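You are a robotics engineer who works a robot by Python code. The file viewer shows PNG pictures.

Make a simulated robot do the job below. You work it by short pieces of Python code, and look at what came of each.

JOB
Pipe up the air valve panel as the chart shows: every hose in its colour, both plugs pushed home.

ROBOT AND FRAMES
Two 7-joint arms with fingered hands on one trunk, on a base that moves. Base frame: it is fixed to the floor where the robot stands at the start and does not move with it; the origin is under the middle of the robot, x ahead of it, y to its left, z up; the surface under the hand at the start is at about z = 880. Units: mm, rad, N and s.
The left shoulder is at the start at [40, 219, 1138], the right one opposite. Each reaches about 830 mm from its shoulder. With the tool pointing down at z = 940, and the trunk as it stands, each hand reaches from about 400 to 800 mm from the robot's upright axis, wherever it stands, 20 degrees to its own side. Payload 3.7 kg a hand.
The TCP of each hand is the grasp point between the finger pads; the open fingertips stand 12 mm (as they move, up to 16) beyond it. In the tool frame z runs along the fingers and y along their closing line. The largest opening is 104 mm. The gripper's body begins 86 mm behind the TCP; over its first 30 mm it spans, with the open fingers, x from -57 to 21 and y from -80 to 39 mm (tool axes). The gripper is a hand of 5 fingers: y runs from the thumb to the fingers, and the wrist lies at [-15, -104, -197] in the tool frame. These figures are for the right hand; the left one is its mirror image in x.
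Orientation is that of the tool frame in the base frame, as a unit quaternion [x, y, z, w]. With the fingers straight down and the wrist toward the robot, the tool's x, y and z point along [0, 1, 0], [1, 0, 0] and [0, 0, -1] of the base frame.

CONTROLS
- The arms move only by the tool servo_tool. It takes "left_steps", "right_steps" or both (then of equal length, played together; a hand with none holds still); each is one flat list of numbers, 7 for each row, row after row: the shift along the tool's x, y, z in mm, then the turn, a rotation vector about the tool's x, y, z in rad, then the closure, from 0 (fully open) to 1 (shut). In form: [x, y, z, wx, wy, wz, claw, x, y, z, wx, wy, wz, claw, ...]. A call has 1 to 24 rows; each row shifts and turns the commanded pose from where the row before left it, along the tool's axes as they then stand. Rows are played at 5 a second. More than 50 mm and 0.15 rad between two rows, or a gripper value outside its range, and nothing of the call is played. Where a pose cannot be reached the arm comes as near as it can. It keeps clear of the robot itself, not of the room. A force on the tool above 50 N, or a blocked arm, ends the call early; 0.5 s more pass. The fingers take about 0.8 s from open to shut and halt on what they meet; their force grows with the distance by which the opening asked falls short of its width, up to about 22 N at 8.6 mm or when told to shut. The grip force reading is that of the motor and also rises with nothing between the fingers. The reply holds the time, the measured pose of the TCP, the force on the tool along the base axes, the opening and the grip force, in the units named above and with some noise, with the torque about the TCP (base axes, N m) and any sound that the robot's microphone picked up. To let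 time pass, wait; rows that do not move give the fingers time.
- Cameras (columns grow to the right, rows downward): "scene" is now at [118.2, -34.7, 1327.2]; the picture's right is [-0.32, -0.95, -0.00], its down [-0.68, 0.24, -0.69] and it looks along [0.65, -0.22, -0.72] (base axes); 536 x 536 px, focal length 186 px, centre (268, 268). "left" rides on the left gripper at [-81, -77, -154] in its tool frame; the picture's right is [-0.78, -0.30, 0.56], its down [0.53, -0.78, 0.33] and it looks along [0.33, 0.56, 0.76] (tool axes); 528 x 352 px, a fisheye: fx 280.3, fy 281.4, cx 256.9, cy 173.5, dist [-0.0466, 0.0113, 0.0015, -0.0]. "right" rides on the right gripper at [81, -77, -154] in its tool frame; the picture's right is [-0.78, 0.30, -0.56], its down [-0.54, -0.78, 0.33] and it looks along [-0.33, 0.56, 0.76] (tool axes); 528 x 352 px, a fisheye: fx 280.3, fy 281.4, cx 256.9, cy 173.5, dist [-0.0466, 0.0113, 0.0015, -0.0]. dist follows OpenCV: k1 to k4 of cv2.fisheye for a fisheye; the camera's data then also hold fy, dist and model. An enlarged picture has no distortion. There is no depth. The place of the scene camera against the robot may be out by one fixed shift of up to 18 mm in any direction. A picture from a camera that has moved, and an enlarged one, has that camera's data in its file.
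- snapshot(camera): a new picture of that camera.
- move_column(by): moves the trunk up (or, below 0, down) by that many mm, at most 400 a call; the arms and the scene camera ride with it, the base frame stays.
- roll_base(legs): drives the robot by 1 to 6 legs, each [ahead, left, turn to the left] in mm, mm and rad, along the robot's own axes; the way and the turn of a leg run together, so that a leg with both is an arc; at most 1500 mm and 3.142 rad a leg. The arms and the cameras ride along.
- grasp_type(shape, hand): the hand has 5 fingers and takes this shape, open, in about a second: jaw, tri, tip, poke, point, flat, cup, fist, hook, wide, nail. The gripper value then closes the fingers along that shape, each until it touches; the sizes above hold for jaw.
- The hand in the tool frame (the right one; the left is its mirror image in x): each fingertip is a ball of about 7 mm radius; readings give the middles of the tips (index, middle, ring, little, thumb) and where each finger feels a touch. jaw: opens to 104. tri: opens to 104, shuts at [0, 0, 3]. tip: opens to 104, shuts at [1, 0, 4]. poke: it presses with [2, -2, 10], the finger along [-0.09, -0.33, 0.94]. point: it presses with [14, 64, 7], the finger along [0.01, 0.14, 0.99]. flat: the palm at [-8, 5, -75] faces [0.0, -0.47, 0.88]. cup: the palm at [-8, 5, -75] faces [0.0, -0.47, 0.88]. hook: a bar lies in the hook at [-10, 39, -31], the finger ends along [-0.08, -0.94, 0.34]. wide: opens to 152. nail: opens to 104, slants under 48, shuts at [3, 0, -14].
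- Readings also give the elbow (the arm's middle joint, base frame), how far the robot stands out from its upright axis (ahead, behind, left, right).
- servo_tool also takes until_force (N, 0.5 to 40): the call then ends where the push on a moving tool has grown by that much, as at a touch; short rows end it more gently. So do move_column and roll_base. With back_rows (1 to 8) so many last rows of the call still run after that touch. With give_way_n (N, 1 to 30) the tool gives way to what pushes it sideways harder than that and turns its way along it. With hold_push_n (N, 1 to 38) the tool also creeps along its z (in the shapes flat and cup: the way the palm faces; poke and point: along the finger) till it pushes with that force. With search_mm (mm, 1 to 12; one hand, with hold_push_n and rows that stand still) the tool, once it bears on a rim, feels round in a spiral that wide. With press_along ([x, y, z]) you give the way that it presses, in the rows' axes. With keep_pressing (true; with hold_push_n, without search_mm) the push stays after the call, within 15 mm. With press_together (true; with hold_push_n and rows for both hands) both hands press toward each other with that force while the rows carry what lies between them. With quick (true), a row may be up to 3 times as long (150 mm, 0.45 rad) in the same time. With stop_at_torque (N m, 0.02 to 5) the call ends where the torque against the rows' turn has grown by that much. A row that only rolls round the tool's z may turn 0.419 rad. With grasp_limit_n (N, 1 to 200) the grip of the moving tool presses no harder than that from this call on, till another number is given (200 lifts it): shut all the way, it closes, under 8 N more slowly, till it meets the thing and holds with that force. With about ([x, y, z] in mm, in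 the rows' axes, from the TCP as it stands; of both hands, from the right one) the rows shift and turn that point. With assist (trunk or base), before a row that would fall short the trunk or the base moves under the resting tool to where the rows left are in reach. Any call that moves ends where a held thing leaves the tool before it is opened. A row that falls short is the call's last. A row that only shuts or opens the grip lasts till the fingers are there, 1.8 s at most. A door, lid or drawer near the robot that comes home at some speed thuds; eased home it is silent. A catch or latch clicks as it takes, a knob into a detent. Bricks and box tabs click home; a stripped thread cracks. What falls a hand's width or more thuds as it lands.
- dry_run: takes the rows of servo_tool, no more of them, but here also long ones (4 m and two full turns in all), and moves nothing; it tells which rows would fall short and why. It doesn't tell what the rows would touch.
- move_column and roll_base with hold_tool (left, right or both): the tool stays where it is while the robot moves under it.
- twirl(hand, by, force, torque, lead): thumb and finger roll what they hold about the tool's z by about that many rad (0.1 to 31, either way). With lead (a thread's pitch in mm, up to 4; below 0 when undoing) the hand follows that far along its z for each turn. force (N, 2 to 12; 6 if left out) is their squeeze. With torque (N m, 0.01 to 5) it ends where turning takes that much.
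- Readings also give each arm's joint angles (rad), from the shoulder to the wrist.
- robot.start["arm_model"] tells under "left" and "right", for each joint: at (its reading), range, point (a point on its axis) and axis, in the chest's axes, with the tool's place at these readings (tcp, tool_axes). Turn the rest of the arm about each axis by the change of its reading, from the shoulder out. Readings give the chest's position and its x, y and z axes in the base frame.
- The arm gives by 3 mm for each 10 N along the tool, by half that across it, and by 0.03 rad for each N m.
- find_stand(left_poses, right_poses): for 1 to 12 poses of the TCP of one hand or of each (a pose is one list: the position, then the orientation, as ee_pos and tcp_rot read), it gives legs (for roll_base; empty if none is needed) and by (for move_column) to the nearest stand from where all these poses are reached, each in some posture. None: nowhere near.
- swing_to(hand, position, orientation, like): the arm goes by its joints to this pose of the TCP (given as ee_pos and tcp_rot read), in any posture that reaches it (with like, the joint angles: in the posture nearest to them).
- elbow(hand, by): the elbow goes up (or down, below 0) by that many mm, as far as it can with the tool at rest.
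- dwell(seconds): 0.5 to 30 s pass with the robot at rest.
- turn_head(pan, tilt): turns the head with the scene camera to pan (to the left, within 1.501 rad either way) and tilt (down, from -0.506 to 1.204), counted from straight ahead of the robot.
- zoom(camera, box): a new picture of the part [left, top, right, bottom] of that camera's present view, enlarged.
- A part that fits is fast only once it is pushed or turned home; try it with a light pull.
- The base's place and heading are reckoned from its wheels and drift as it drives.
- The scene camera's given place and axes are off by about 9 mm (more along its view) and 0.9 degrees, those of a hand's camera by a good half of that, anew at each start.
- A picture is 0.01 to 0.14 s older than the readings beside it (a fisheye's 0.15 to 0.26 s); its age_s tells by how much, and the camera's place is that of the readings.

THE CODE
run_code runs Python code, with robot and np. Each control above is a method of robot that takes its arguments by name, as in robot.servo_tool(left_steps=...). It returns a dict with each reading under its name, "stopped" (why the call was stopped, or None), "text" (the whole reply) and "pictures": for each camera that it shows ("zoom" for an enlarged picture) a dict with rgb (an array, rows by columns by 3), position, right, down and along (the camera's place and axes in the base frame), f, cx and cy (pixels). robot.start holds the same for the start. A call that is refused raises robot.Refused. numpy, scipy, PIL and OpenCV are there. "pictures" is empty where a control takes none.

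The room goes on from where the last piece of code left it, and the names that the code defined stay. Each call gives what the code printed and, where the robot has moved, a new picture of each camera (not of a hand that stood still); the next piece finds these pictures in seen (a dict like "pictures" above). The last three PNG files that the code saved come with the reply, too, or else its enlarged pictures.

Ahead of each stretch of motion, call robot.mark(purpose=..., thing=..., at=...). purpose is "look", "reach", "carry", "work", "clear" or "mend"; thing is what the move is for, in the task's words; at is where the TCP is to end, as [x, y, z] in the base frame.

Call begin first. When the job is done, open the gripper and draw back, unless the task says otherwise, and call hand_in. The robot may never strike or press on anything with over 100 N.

Request:
begin()

```text
The code runs in /workdir/runs/start0.
t: 0.0
left_ee_pos: [587.7, 3.5, 1032.1]
left_tcp_rot: [0.707, 0.708, 0.0, -0.001]
left_ft_force: [0.2, 0.8, 0.1]
left_torque: [0.0, 0.01, 0.03]
left_grip_width: 103.4
left_finger_force: 0.0
left_shape: jaw
left_fingertips: [[-5.6, 58.0, 2.7], [10.7, 58.6, 3.6], [27.8, 59.9, 0.6], [42.6, 57.0, -19.2], [0.0, -59.0, 2.0]]
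left_joint angles: [1.463, 0.178, -1.098, 1.401, 0.785, -1.677, 0.995]
left_elbow: [357.8, 259.0, 1112.9]
right_ee_pos: [375.5, -262.8, 1117.2]
right_tcp_rot: [0.707, 0.707, 0.0, -0.002]
right_ft_force: [0.4, -0.6, -0.1]
right_torque: [0.02, 0.01, 0.0]
right_grip_width: 103.8
right_finger_force: 0.0
right_shape: jaw
right_fingertips: [[5.8, 58.0, 3.1], [-10.9, 58.8, 3.4], [-27.8, 59.4, 0.0], [-43.4, 56.8, -19.5], [-0.3, -59.1, 2.8]]
right_joint angles: [0.126, 2.36, 0.25, 2.271, -1.223, 0.864, -2.258]
right_elbow: [29.0, -439.0, 1366.5]
trunk travel left (down, up): [-375.0, 96.0]
robot x, y, heading: [0.5, -1.7, -0.001]
stands out: [663.0, 360.0, 330.0, 519.0]
chest position: [2.7, -1.8, 1136.5]
chest axes: [[1.0, 0.0, -0.0016], [0.0, 1.0, 0.0013], [0.0016, -0.0013, 1.0]]
head pan, tilt: [-0.332, 0.806]
at 0 s; pictures: scene, right, left
```

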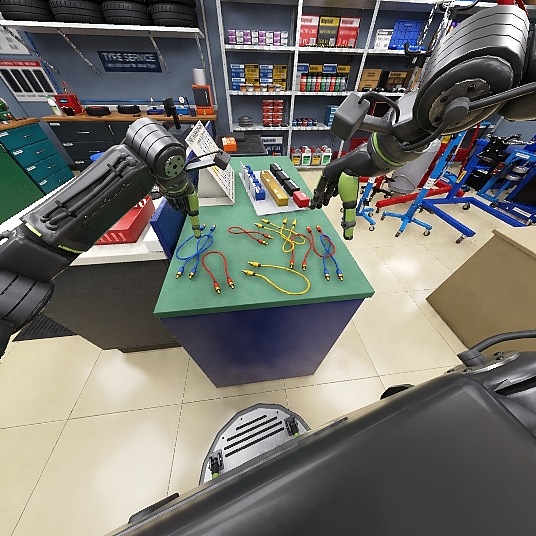

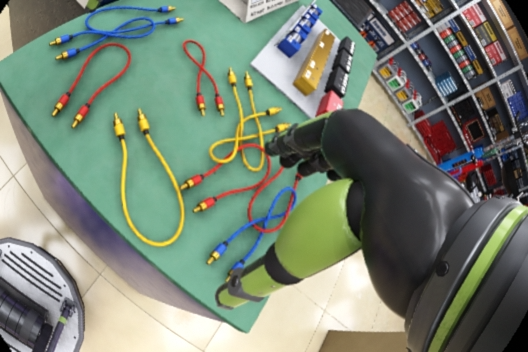

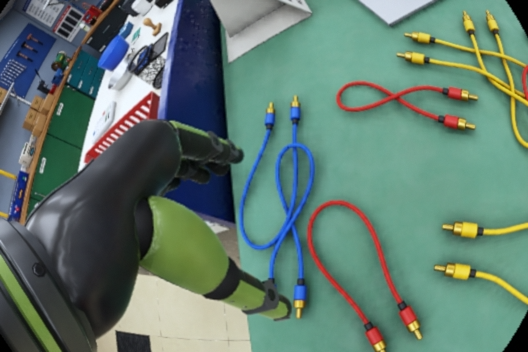

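```python
print(robot.start.keys())
for k,v in robot.start['pictures'].items():
    print(k,{a:b for a,b in v.items() if a!='rgb'})
r=robot.zoom(camera='scene',box=[160,110,340,290])
r=robot.zoom(camera='scene',box=[230,145,320,235])
r=robot.zoom(camera='scene',box=[170,115,260,205])
print(r['text'])
```

```text
dict_keys(['stopped', 'text', 't', 'left_ee_pos', 'left_tcp_rot', 'left_ft_force', 'left_torque', 'left_grip_width', 'left_finger_force', 'left_shape', 'left_fingertips', 'left_joint angles', 'left_elbow', 'right_ee_pos', 'right_tcp_rot', 'right_ft_force', 'right_torque', 'right_grip_width', 'right_finger_force', 'right_shape', 'right_fingertips', 'right_joint angles', 'right_elbow', 'trunk travel left (down, up)', 'robot x, y, heading', 'stands out', 'chest position', 'chest axes', 'head pan, tilt', 'pictures', 'arm_model'])
scene {'position': array([ 118.2,  -34.7, 1327.2]), 'right': array([-3.249e-01, -9.458e-01, -7.000e-04]), 'down': array([-0.6838,  0.2354, -0.6907]), 'along': array([ 0.6534, -0.2239, -0.7232]), 'f': 185.7, 'cx': 268.0, 'cy': 268.0, 'age_s': 0.079}
right {'position': array([ 297. , -180.5, 1270.5]), 'right': array([ 0.2976, -0.7769,  0.5548]), 'down': array([-0.7777, -0.5343, -0.3311]), 'along': array([ 0.5538, -0.3329, -0.7632]), 'f': 280.3, 'cx': 256.9, 'cy': 173.5, 'fy': 281.4, 'dist': array([-0.0466,  0.0113,  0.0015, -0.    ]), 'model': 'fisheye', 'age_s': 0.197}
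left {'position': array([ 509.5,  -77.7, 1185.5]), 'right': array([-0.2964, -0.7755, -0.5573]), 'down': array([-0.7768,  0.5353, -0.3318]), 'along': array([ 0.5556,  0.3346, -0.7612]), 'f': 280.3, 'cx': 256.9, 'cy': 173.5, 'fy': 281.4, 'dist': array([-0.0466,  0.0113,  0.0015, -0.    ]), 'model': 'fisheye', 'age_s': 0.189}
5.96 times; it has an f, cx and cy of its own
at 0 s; pictures: 002_zoom.png, 003_zoom.png, 004_zoom.png
```

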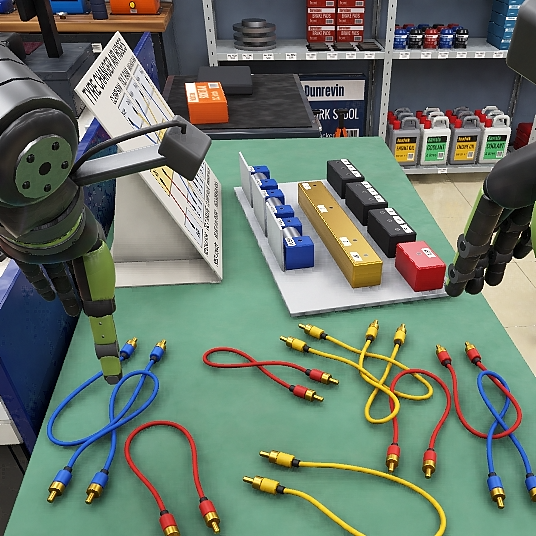

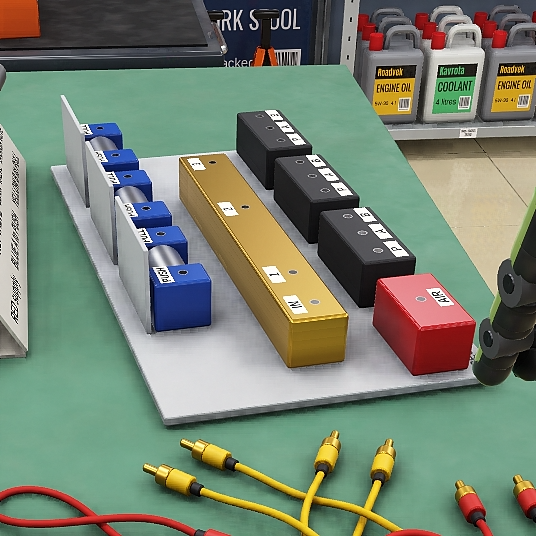

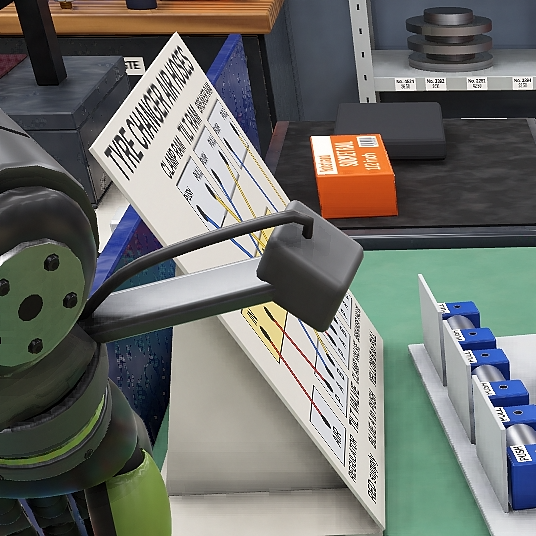

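```python
import cv2
from PIL import Image, ImageDraw
from scipy.spatial.transform import Rotation as Rot
def ray(p,u,v):
    if p.get('model')=='fisheye':
        K=np.array([[p['f'],0,p['cx']],[0,p['fy'],p['cy']],[0,0,1.]])
        x,y=cv2.fisheye.undistortPoints(np.array([[[u,v]]],float),K,np.array(p['dist'],float))[0,0]
    else:
        x=(u-p['cx'])/p['f']; y=(v-p['cy'])/p.get('fy',p['f'])
    d=np.array(p['along'])+x*np.array(p['right'])+y*np.array(p['down'])
    return np.array(p['position'],float),d/np.linalg.norm(d)
def onz(p,u,v,z):
    o,d=ray(p,u,v); return o+d*(z-o[2])/d[2]
def proj(p,X):
    d=np.array(X,float)-np.array(p['position'])
    c=np.array([d@p['right'],d@p['down'],d@p['along']])
    if p.get('model')=='fisheye':
        r=np.hypot(c[0],c[1]); th=np.arctan2(r,c[2]); k=p['dist']
        td=th*(1+k[0]*th**2+k[1]*th**4+k[2]*th**6+k[3]*th**8)
        return np.array([p['cx']+p['f']*td*c[0]/r,p['cy']+p['fy']*td*c[1]/r])
    return np.array([p['cx']+p['f']*c[0]/c[2],p['cy']+p.get('fy',p['f'])*c[1]/c[2]])
def tri(obs):
    A=np.zeros((3,3));b=np.zeros(3)
    for p,u,v in obs:
        o,d=ray(p,u,v);M=np.eye(3)-np.outer(d,d);A+=M;b+=M@o
    X=np.linalg.solve(A,b)
    return X,[round(float(np.linalg.norm(np.cross(X-ray(p,u,v)[0],ray(p,u,v)[1]))),1) for p,u,v in obs]
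np.set_printoptions(precision=1,suppress=True)
S0=robot.start['pictures']
s=S0['scene']
for n,(u,v) in dict(nl=(154,313),nr=(374,291),fr=(289,156),pan_nl=(257,215),pan_nr=(311,209),pan_fl=(238,173),chart_nf=(234,204)).items():
    print(n,onz(s,u,v,880))
print(robot.start['arm_model'])
r=robot.zoom(camera='scene',box=[165,205,265,305]);Z1=r['pictures']['zoom']
r=robot.zoom(camera='scene',box=[245,205,345,305]);Z2=r['pictures']['zoom']
r=robot.zoom(camera='right',box=[220,0,380,130]);Z3=r['pictures']['zoom']
print({a:b for a,b in Z3.items() if a!='rgb'},Z3['rgb'].shape)
```

```text
nl [463.4 173.2 880. ]
nr [ 330.  -440.7  880. ]
fr [1618.7 -724.1  880. ]
pan_nl [ 856.  -234.5  880. ]
pan_nr [ 824.1 -494.1  880. ]
pan_fl [1395.1 -266.4  880. ]
chart_nf [ 992.8 -156.3  880. ]
{'left': {'at': [1.46241, 0.1775, -1.09746, 1.4008, 0.78627, -1.67813, 0.99449], 'range': [[-1.15192, 2.96706], [-0.40143, 2.56563], [-2.56563, 2.56563], [0.03491, 2.51327], [-2.86234, 2.86234], [-2.00713, 2.00713], [-3.00197, 3.00197]], 'point': [[38.2, 152.1, 0.5], [38.2, 220.6, 0.4], [131.3, 237.4, -9.6], [352.7, 259.0, -24.2], [405.7, 187.4, 11.0], [478.9, 21.5, 93.3], [512.1, 21.5, 49.5]], 'axis': [[0.0, -1.0, 0.0013], [0.1065, 0.0013, 0.9943], [-0.9787, -0.1764, 0.1051], [-0.0148, -0.4498, -0.893], [-0.3673, 0.8331, -0.4135], [-0.6686, -0.5456, -0.5053], [-0.6035, 0.0012, 0.7974]], 'slides': [False, False, False, False, False, False, False], 'tcp': [583.7, 6.2, -103.7], 'tool_axes': [[0.0001, 1.0, -0.0014], [1.0, -0.0001, 0.0021], [0.0021, -0.0014, -1.0]]}, 'right': {'at': [0.12654, 2.35916, 0.24871, 2.27067, -1.224, 0.86341, -2.25933], 'range': [[-1.15192, 2.96706], [-0.40143, 2.56563], [-2.56563, 2.56563], [0.03491, 2.51327], [-2.86234, 2.86234], [-2.00713, 2.00713], [-3.00197, 3.00197]], 'point':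 [[38.2, -149.2, 0.8], [38.2, -217.7, 0.9], [29.5, -284.7, 68.0], [28.2, -437.5, 230.3], [111.7, -391.0, 223.5], [266.3, -274.1, 178.2], [299.5, -274.1, 134.4]], 'axis': [[0.0, -1.0, 0.0013], [-0.9918, -0.0002, -0.1278], [-0.0906, -0.7041, 0.7043], [-0.3314, 0.6882, 0.6454], [0.7767, 0.5874, -0.2275], [-0.6164, 0.6344, -0.4665], [0.6033, -0.0002, -0.7975]], 'slides': [False, False, False, False, False, False, False], 'tcp': [371.2, -259.2, -18.8], 'tool_axes': [[-0.0008, 1.0, -0.0009], [1.0, 0.0008, 0.0019], [0.0019, -0.0009, -1.0]]}}
{'position': array([ 297. , -180.5, 1270.5]), 'right': array([ 0.3, -0.8,  0.6]), 'down': array([-0.8, -0.5, -0.3]), 'along': array([ 0.6, -0.3, -0.8]), 'f': 728.5, 'cx': 113.5, 'cy': 611.6, 'age_s': 0.197} (528, 528, 3)
at 0 s; pictures: 005_zoom.png, 006_zoom.png, 007_zoom.png
```

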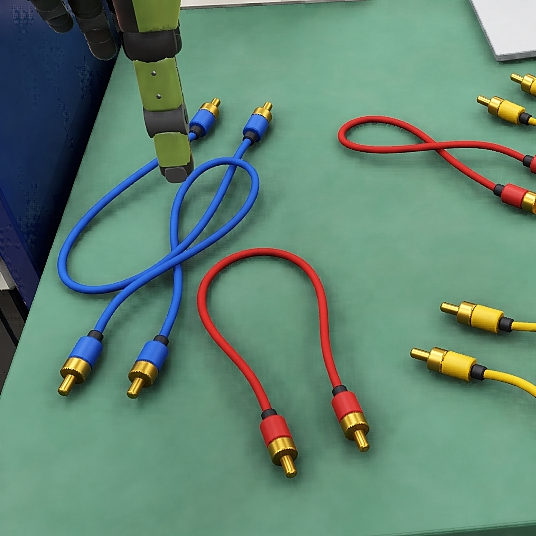

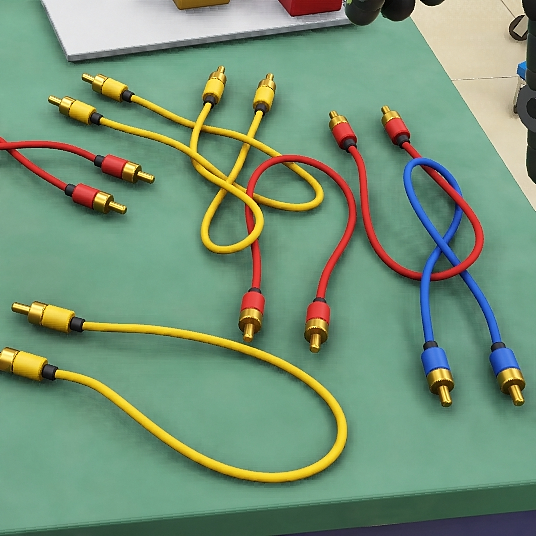

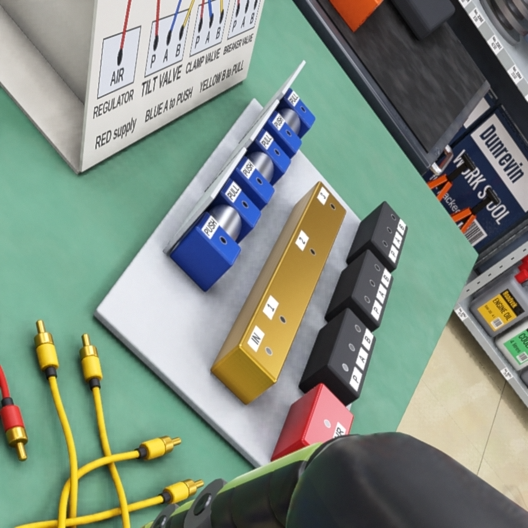

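```python
for n,(u,v) in dict(box_floor=(426,299),box_floor2=(470,349),tab_floor_r=(313,374),tab_floor_l=(218,387),hoist1=(398,236),hoist2=(372,229),hoist3=(427,233),hoist4=(466,208),basefront=(265,404)).items():
    print(n,onz(s,u,v,0))
print(onz(s,265,404,200),onz(s,265,404,300))
L=S0['left'];R=S0['right']
# table height by triangulation, plug tips
print(tri([(Z1,292,474),(L,385,352),(R,54,116)]))
print(tri([(Z1,365,450),(L,420,337),(R,73,127)]))
print(tri([(Z2,14,306),(L,443,227),(R,140,109)]))
print(tri([(Z2,153,180),(L,478,98),(R,223,115)]))
print(tri([(Z2,125,211),(L,475,127),(R,203,115)]))
print(tri([(Z2,70,58),(Z3,96,313)]))
r=robot.zoom(camera='scene',box=[356,150,536,380])
r=robot.zoom(camera='scene',box=[180,360,340,500])
r=robot.zoom(camera='left',box=[150,80,350,340])
```

```text
box_floor [  533.9 -1599.5     0. ]
box_floor2 [  120.4 -1523.5     0. ]
tab_floor_r [ 337.1 -413.2    0. ]
tab_floor_l [462.8 172.1   0. ]
hoist1 [ 1311.8 -2068.5     0. ]
hoist2 [ 1529.2 -1876.9     0. ]
hoist3 [ 1245.2 -2445.      0. ]
hoist4 [ 1517.3 -3502.3     0. ]
basefront [288.7 -73.8   0. ]
[263.  -67.9 200. ] [250.1 -65.  300. ]
(array([451.8, -10. , 897. ]), [6.1, 1.7, 4.9])
(array([452.2, -49.1, 902.4]), [5.1, 1.3, 3.9])
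(array([ 538.6, -115. ,  907.6]), [5.6, 0.9, 5.2])
(array([ 625.4, -235.3,  908.9]), [5.6, 0.5, 5.2])
(array([ 601.1, -206.4,  907.9]), [5.4, 0.6, 5.1])
(array([ 822.5, -234.5,  888.6]), [6.7, 6.7])
at 0 s; pictures: 008_zoom.png, 009_zoom.png, 010_zoom.png
```

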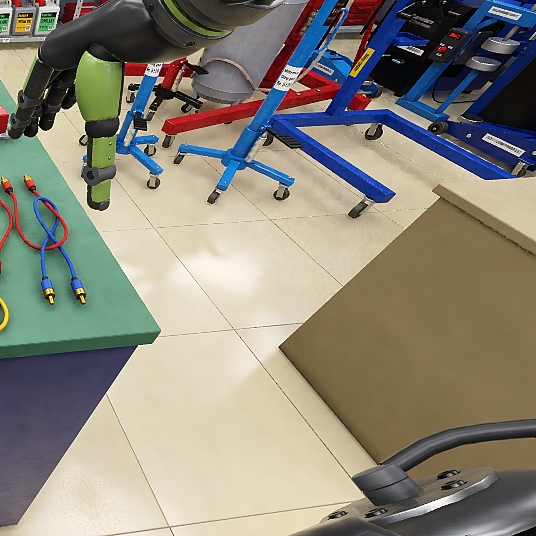

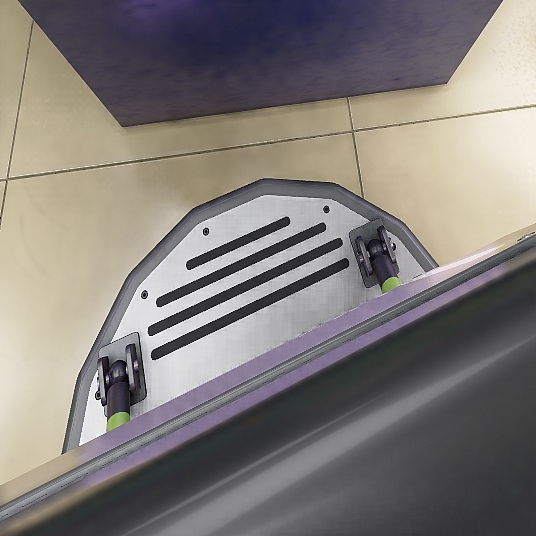

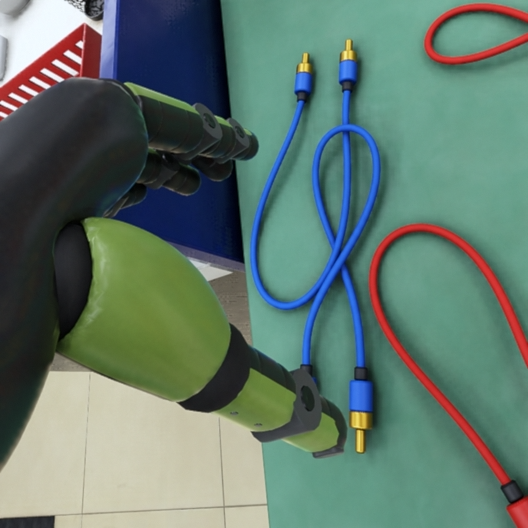

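```python
r=robot.zoom(camera='scene',box=[178,118,266,206]);Zc=r['pictures']['zoom']
im=Zc['rgb']
Image.fromarray(im).save('a.png')
r=robot.zoom(camera='right',box=[215,0,303,60]);Zd=r['pictures']['zoom']
Image.fromarray(Zd['rgb']).save('b.png')
sc=536/88
def cv_(u,v): return [((u/5.956+170)-178)*sc,((v/5.956+115)-118)*sc]
src=np.float32([cv_(90,150),cv_(177,33),cv_(382,335),cv_(385,532)])
dst=np.float32([[20,20],[1020,20],[1020,720],[20,720]])
H=cv2.getPerspectiveTransform(src,dst)
Image.fromarray(cv2.warpPerspective(im,H,(1040,740),flags=cv2.INTER_CUBIC)).save('c.png')
```

```text
at 0 s; pictures: a.png, b.png, c.png
```

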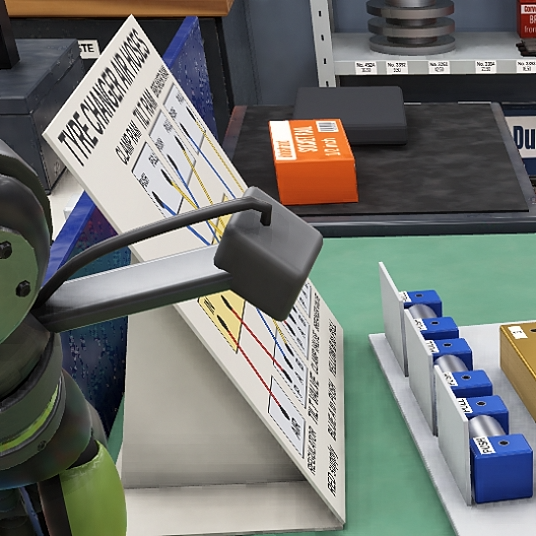

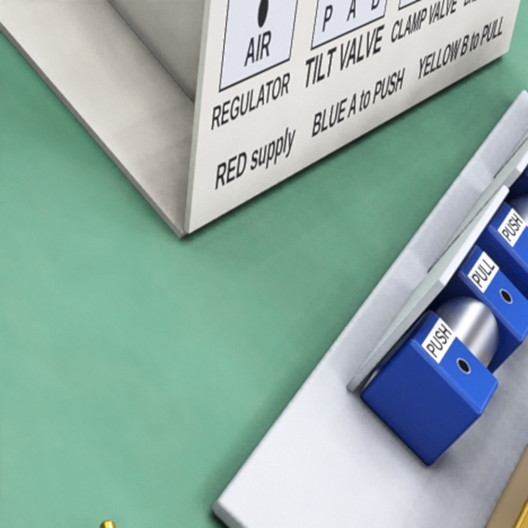

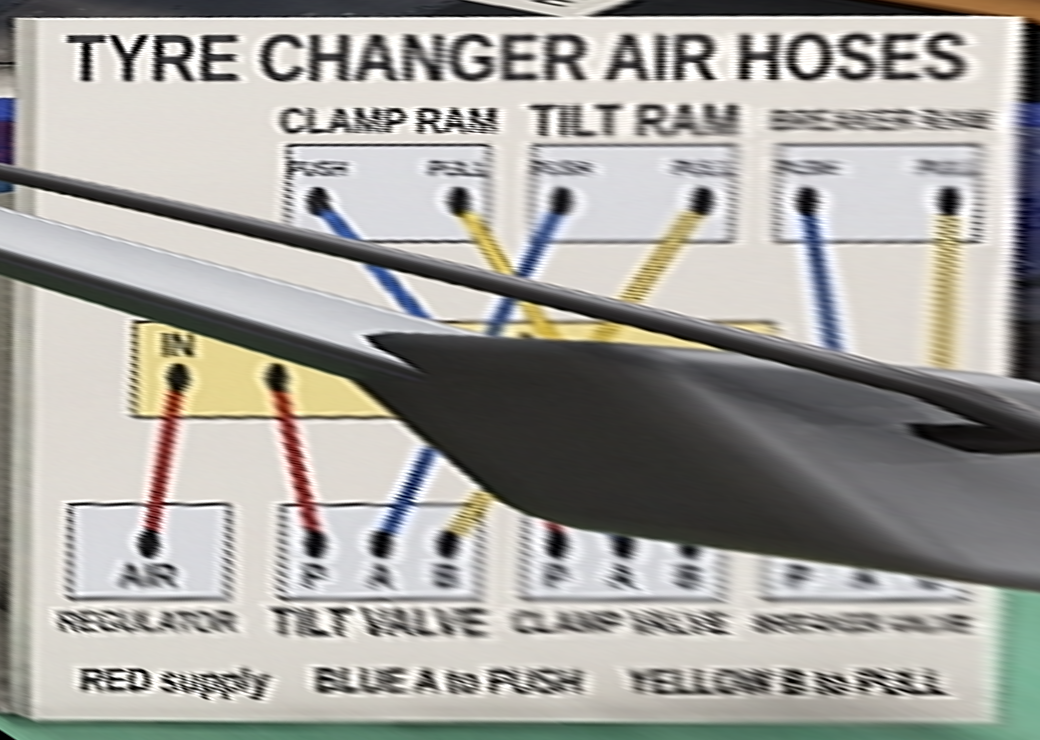

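```python
def projN(p,X):
    d=X-np.array(p['position'])
    c=np.stack([d@np.array(p['right']),d@np.array(p['down']),d@np.array(p['along'])],-1)
    if p.get('model')=='fisheye':
        r=np.hypot(c[...,0],c[...,1])+1e-9; th=np.arctan2(r,c[...,2]); k=p['dist']
        td=th*(1+k[0]*th**2+k[1]*th**4+k[2]*th**6+k[3]*th**8)
        return np.stack([p['cx']+p['f']*td*c[...,0]/r,p['cy']+p['fy']*td*c[...,1]/r],-1)
    uv=np.stack([p['cx']+p['f']*c[...,0]/c[...,2],p['cy']+p.get('fy',p['f'])*c[...,1]/c[...,2]],-1)
    uv[c[...,2]<=1]=-1000
    return uv
ang=np.arctan2(-724.1+440.7,1618.7-330)
TO=np.array([330,-440.7,0]);TU=np.array([np.cos(ang),np.sin(ang),0]);TV=np.array([-np.sin(ang),np.cos(ang),0]);EZ=np.array([0,0,1.])
def T2B(u,v,z): return TO+u*TU+v*TV+z*EZ
def B2T(X): d=np.array(X)-TO; return np.array([d@TU,d@TV,d[2]])
def ortho(ps,u0,u1,v0,v1,z,sc=1.5,grid=50):
    us=np.arange(u0,u1,1/sc);vs=np.arange(v1,v0,-1/sc)
    UU,VV=np.meshgrid(us,vs)
    X=TO+UU[...,None]*TU+VV[...,None]*TV+z*EZ
    out=np.zeros(UU.shape+(3,),np.uint8)
    for p in ps:
        uv=projN(p,X).astype(np.float32);h,w=p['rgb'].shape[:2]
        m=(uv[...,0]>=0)&(uv[...,0]<w-1)&(uv[...,1]>=0)&(uv[...,1]<h-1)
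        o=cv2.remap(np.ascontiguousarray(p['rgb']),uv[...,0],uv[...,1],cv2.INTER_CUBIC)
        out[m]=o[m]
    im=Image.fromarray(out);d=ImageDraw.Draw(im)
    if grid:
        for u in range(int(np.ceil(u0/grid))*grid,int(u1),grid):
            d.text(((u-u0)*sc+2,2),str(u),fill=(255,255,255))
            for v in range(int(np.ceil(v0/grid))*grid,int(v1),grid):
                x=(u-u0)*sc;y=(v1-v)*sc
                d.line([x-3,y,x+3,y],fill=(255,255,255));d.line([x,y-3,x,y+3],fill=(255,255,255))
        for v in range(int(np.ceil(v0/grid))*grid,int(v1),grid):
            d.text((2,(v1-v)*sc+2),str(v),fill=(255,255,255))
    return im
print(np.degrees(ang))
Zw=robot.zoom(camera='scene',box=[150,140,380,320])['pictures']['zoom']
Zp=robot.zoom(camera='scene',box=[230,145,320,235])['pictures']['zoom']
ortho([Zw,Zp,Z1,Z2],-30,600,-30,670,886,sc=1.6).save('a.png')
ortho([L],-30,600,-30,670,886,sc=1.6).save('b.png')
ortho([R],-30,600,-30,670,886,sc=1.6).save('c.png')
```

```text
-12.40258397019109
at 0 s; pictures: a.png, b.png, c.png
```

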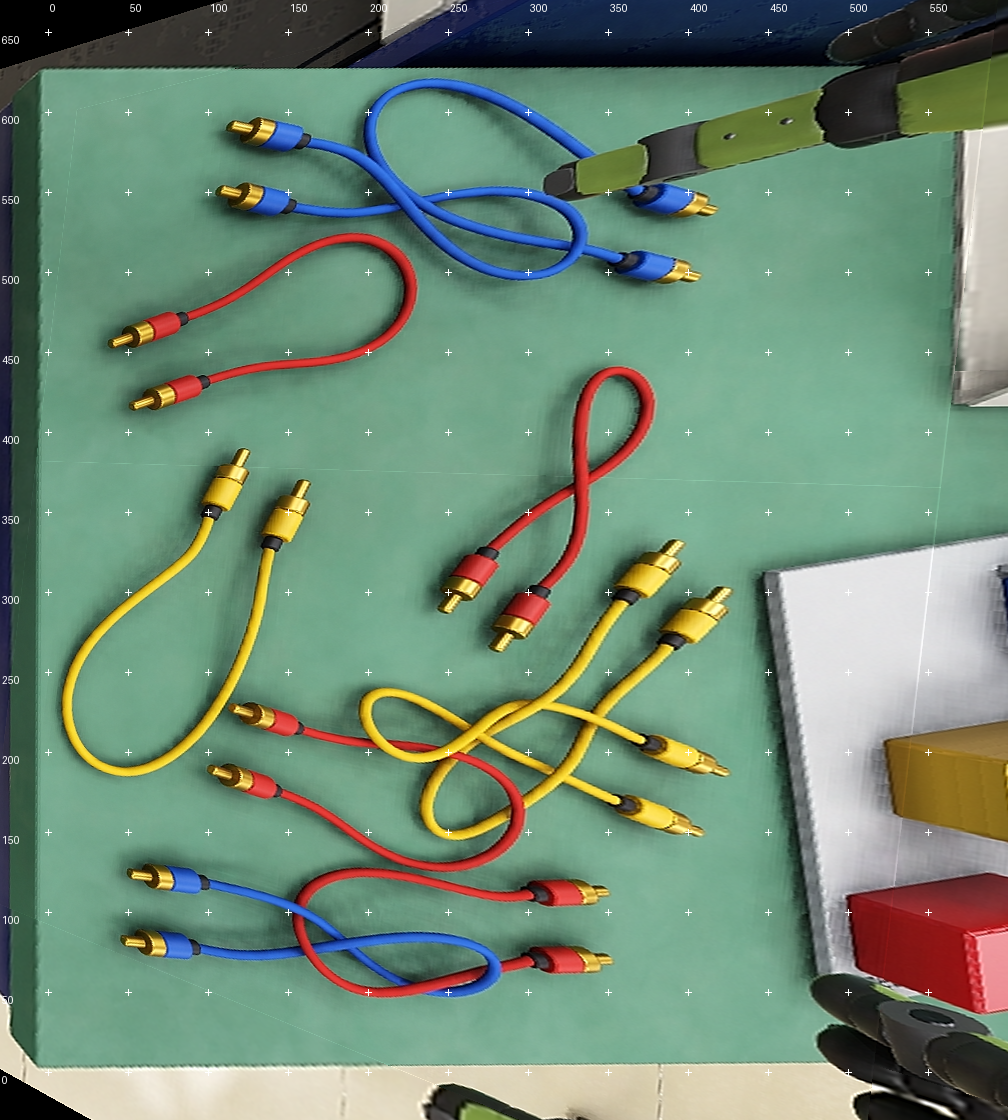

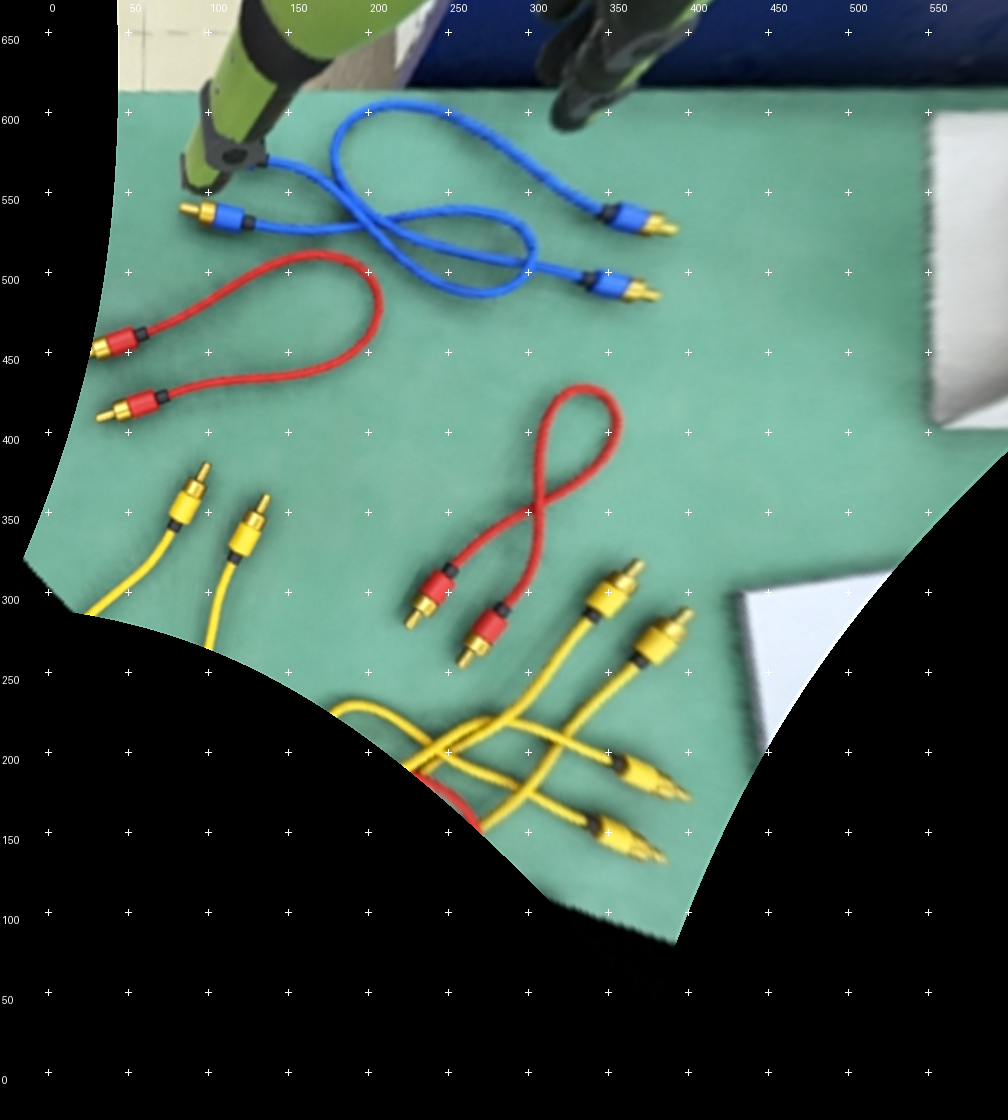

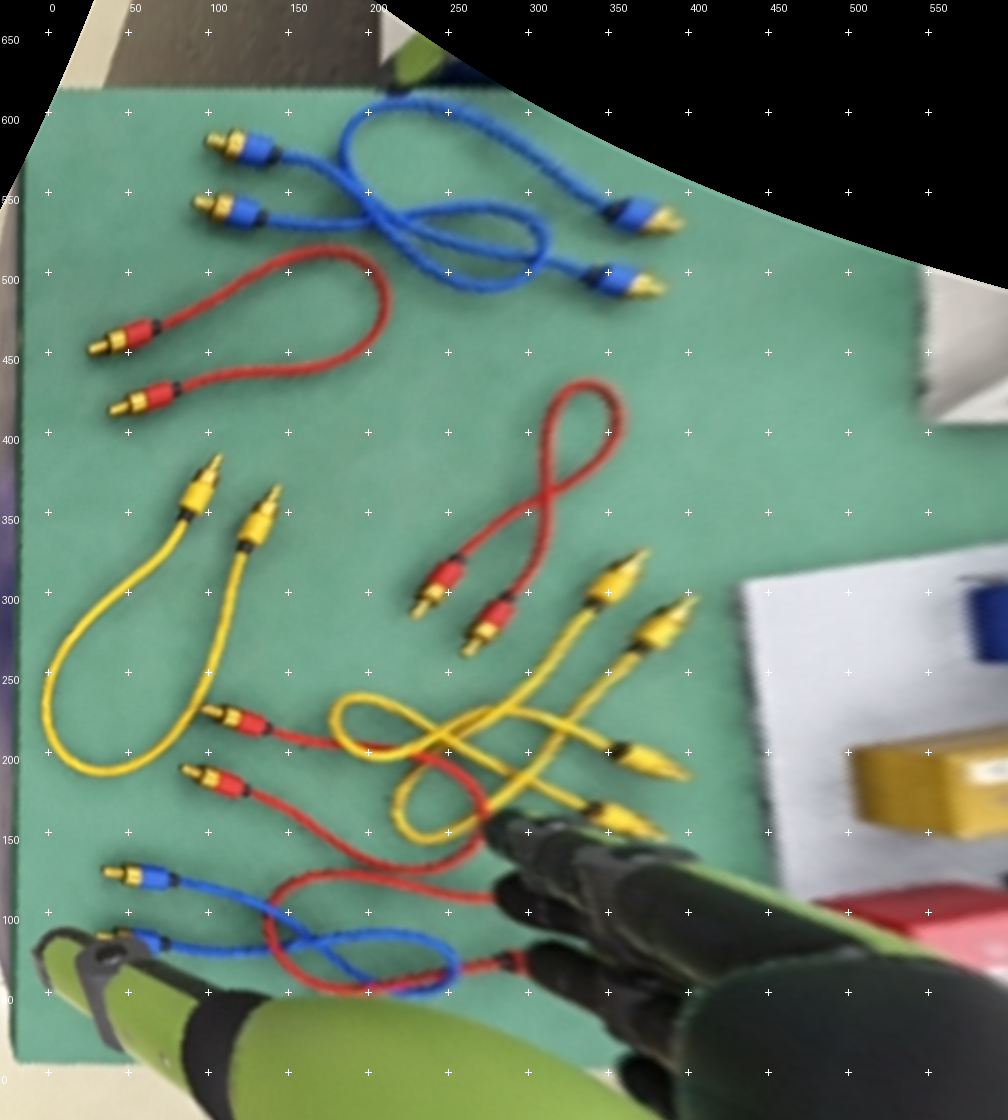

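```python
robot.mark(purpose='reach',thing='hose plugs',at=[587.7,3.5,1032.1])
r=robot.grasp_type(shape='tip',hand='left')
print(r['text'])
r=robot.grasp_type(shape='tip',hand='right')
print(r['text'])
```

```text
t: 0.9
left_ee_pos: [588.1, 3.7, 1032.1]
left_tcp_rot: [0.707, 0.708, 0.0, -0.001]
left_ft_force: [0.0, -0.1, 0.2]
left_torque: [0.06, -0.02, 0.01]
left_grip_width: 98.3
left_finger_force: 0.0
left_shape: tip
left_fingertips: [[0.2, 58.3, 3.0], [8.8, -4.2, -41.7], [25.1, -6.5, -53.2], [37.2, -8.4, -55.4], [0.0, -59.0, 2.0]]
left_joint angles: [1.463, 0.176, -1.098, 1.398, 0.787, -1.677, 0.993]
left_elbow: [355.2, 259.6, 1112.5]
right_ee_pos: [375.9, -262.7, 1117.0]
right_tcp_rot: [0.707, 0.707, 0.0, -0.002]
right_ft_force: [0.4, 0.6, -0.4]
right_torque: [0.01, 0.01, -0.01]
right_grip_width: 103.8
right_finger_force: 0.1
right_shape: jaw
right_fingertips: [[5.8, 58.0, 3.1], [-10.9, 58.8, 3.4], [-27.8, 59.4, 0.0], [-43.4, 56.8, -19.5], [-0.3, -59.1, 2.8]]
right_joint angles: [0.124, 2.36, 0.25, 2.269, -1.223, 0.862, -2.26]
right_elbow: [30.5, -440.0, 1368.3]
trunk travel left (down, up): [-375.0, 96.0]
robot x, y, heading: [0.5, -1.7, -0.001]
stands out: [654.0, 360.0, 330.0, 519.0]
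chest position: [2.7, -1.9, 1136.5]
chest axes: [[1.0, 0.0, -0.0016], [0.0, 1.0, 0.0013], [0.0016, -0.0013, 1.0]]
head pan, tilt: [-0.332, 0.806]
t: 1.8
left_ee_pos: [588.2, 3.7, 1032.0]
left_tcp_rot: [0.707, 0.708, 0.0, -0.001]
left_ft_force: [0.7, -0.3, 0.8]
left_torque: [0.04, -0.03, 0.01]
left_grip_width: 98.4
left_finger_force: 0.1
left_shape: tip
left_fingertips: [[0.2, 58.3, 3.0], [9.0, -3.5, -47.1], [25.3, -7.1, -54.8], [36.9, -7.6, -61.9], [-0.1, -60.3, 2.5]]
left_joint angles: [1.463, 0.176, -1.098, 1.398, 0.787, -1.677, 0.991]
left_elbow: [355.2, 259.6, 1112.5]
right_ee_pos: [375.9, -262.7, 1117.0]
right_tcp_rot: [0.707, 0.707, 0.001, -0.003]
right_ft_force: [0.4, 0.7, -0.6]
right_torque: [-0.02, 0.0, -0.02]
right_grip_width: 98.4
right_finger_force: 0.1
right_shape: tip
right_fingertips: [[-0.3, 57.5, 2.2], [-9.6, -3.2, -42.5], [-25.1, -6.6, -53.1], [-36.8, -9.1, -55.1], [-0.3, -59.1, 2.8]]
right_joint angles: [0.124, 2.36, 0.25, 2.269, -1.223, 0.862, -2.258]
right_elbow: [30.5, -440.0, 1368.3]
trunk travel left (down, up): [-375.0, 96.0]
robot x, y, heading: [0.5, -1.7, -0.001]
stands out: [655.0, 360.0, 330.0, 519.0]
chest position: [2.7, -1.9, 1136.5]
chest axes: [[1.0, 0.0, -0.0016], [0.0, 1.0, 0.0013], [0.0016, -0.0013, 1.0]]
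head pan, tilt: [-0.332, 0.806]
at 2 s; pictures: scene, right, left
```

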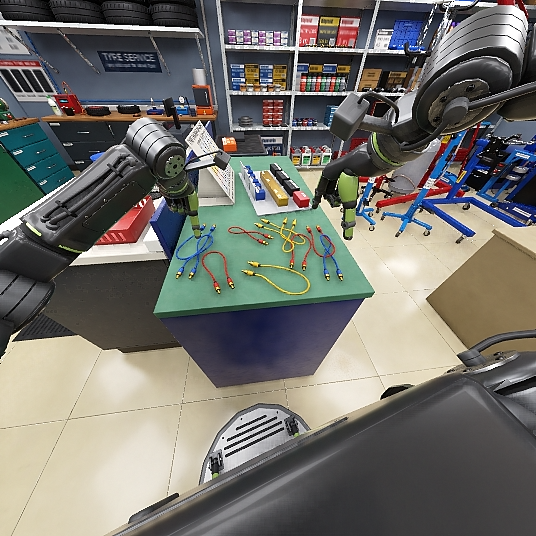

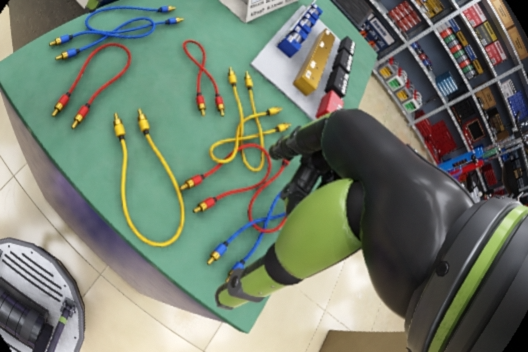

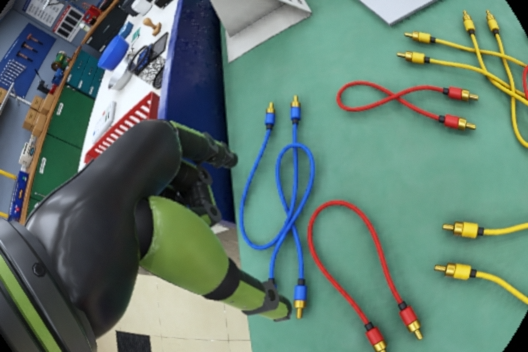

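```python
S1=dict(seen); last=r
a=robot.zoom(camera='scene',box=[295,150,385,240])['pictures']['zoom']
b=robot.zoom(camera='scene',box=[135,140,235,240])['pictures']['zoom']
c=robot.zoom(camera='left',box=[110,100,330,320])['pictures']['zoom']
d=robot.zoom(camera='right',box=[190,100,410,320])['pictures']['zoom']
def cat(ims,n=2):
    ims=[np.array(i) if not isinstance(i,dict) else i['rgb'] for i in ims]
    h=max(i.shape[0] for i in ims);w=max(i.shape[1] for i in ims)
    rows=(len(ims)+n-1)//n
    out=np.zeros((h*rows,w*n,3),np.uint8)
    for k,i in enumerate(ims):
        out[(k//n)*h:(k//n)*h+i.shape[0],(k%n)*w:(k%n)*w+i.shape[1]]=i[...,:3]
    return Image.fromarray(out)
cat([a,b,c,d]).save('a.png')
a=robot.zoom(camera='scene',box=[172,222,222,272])['pictures']['zoom']
b=robot.zoom(camera='scene',box=[268,215,318,265])['pictures']['zoom']
c=robot.zoom(camera='scene',box=[300,220,350,270])['pictures']['zoom']
d=robot.zoom(camera='left',box=[230,130,350,260])['pictures']['zoom']
cat([a,b,c,d]).save('b.png')
```

```text
at 2 s; pictures: a.png, b.png
```

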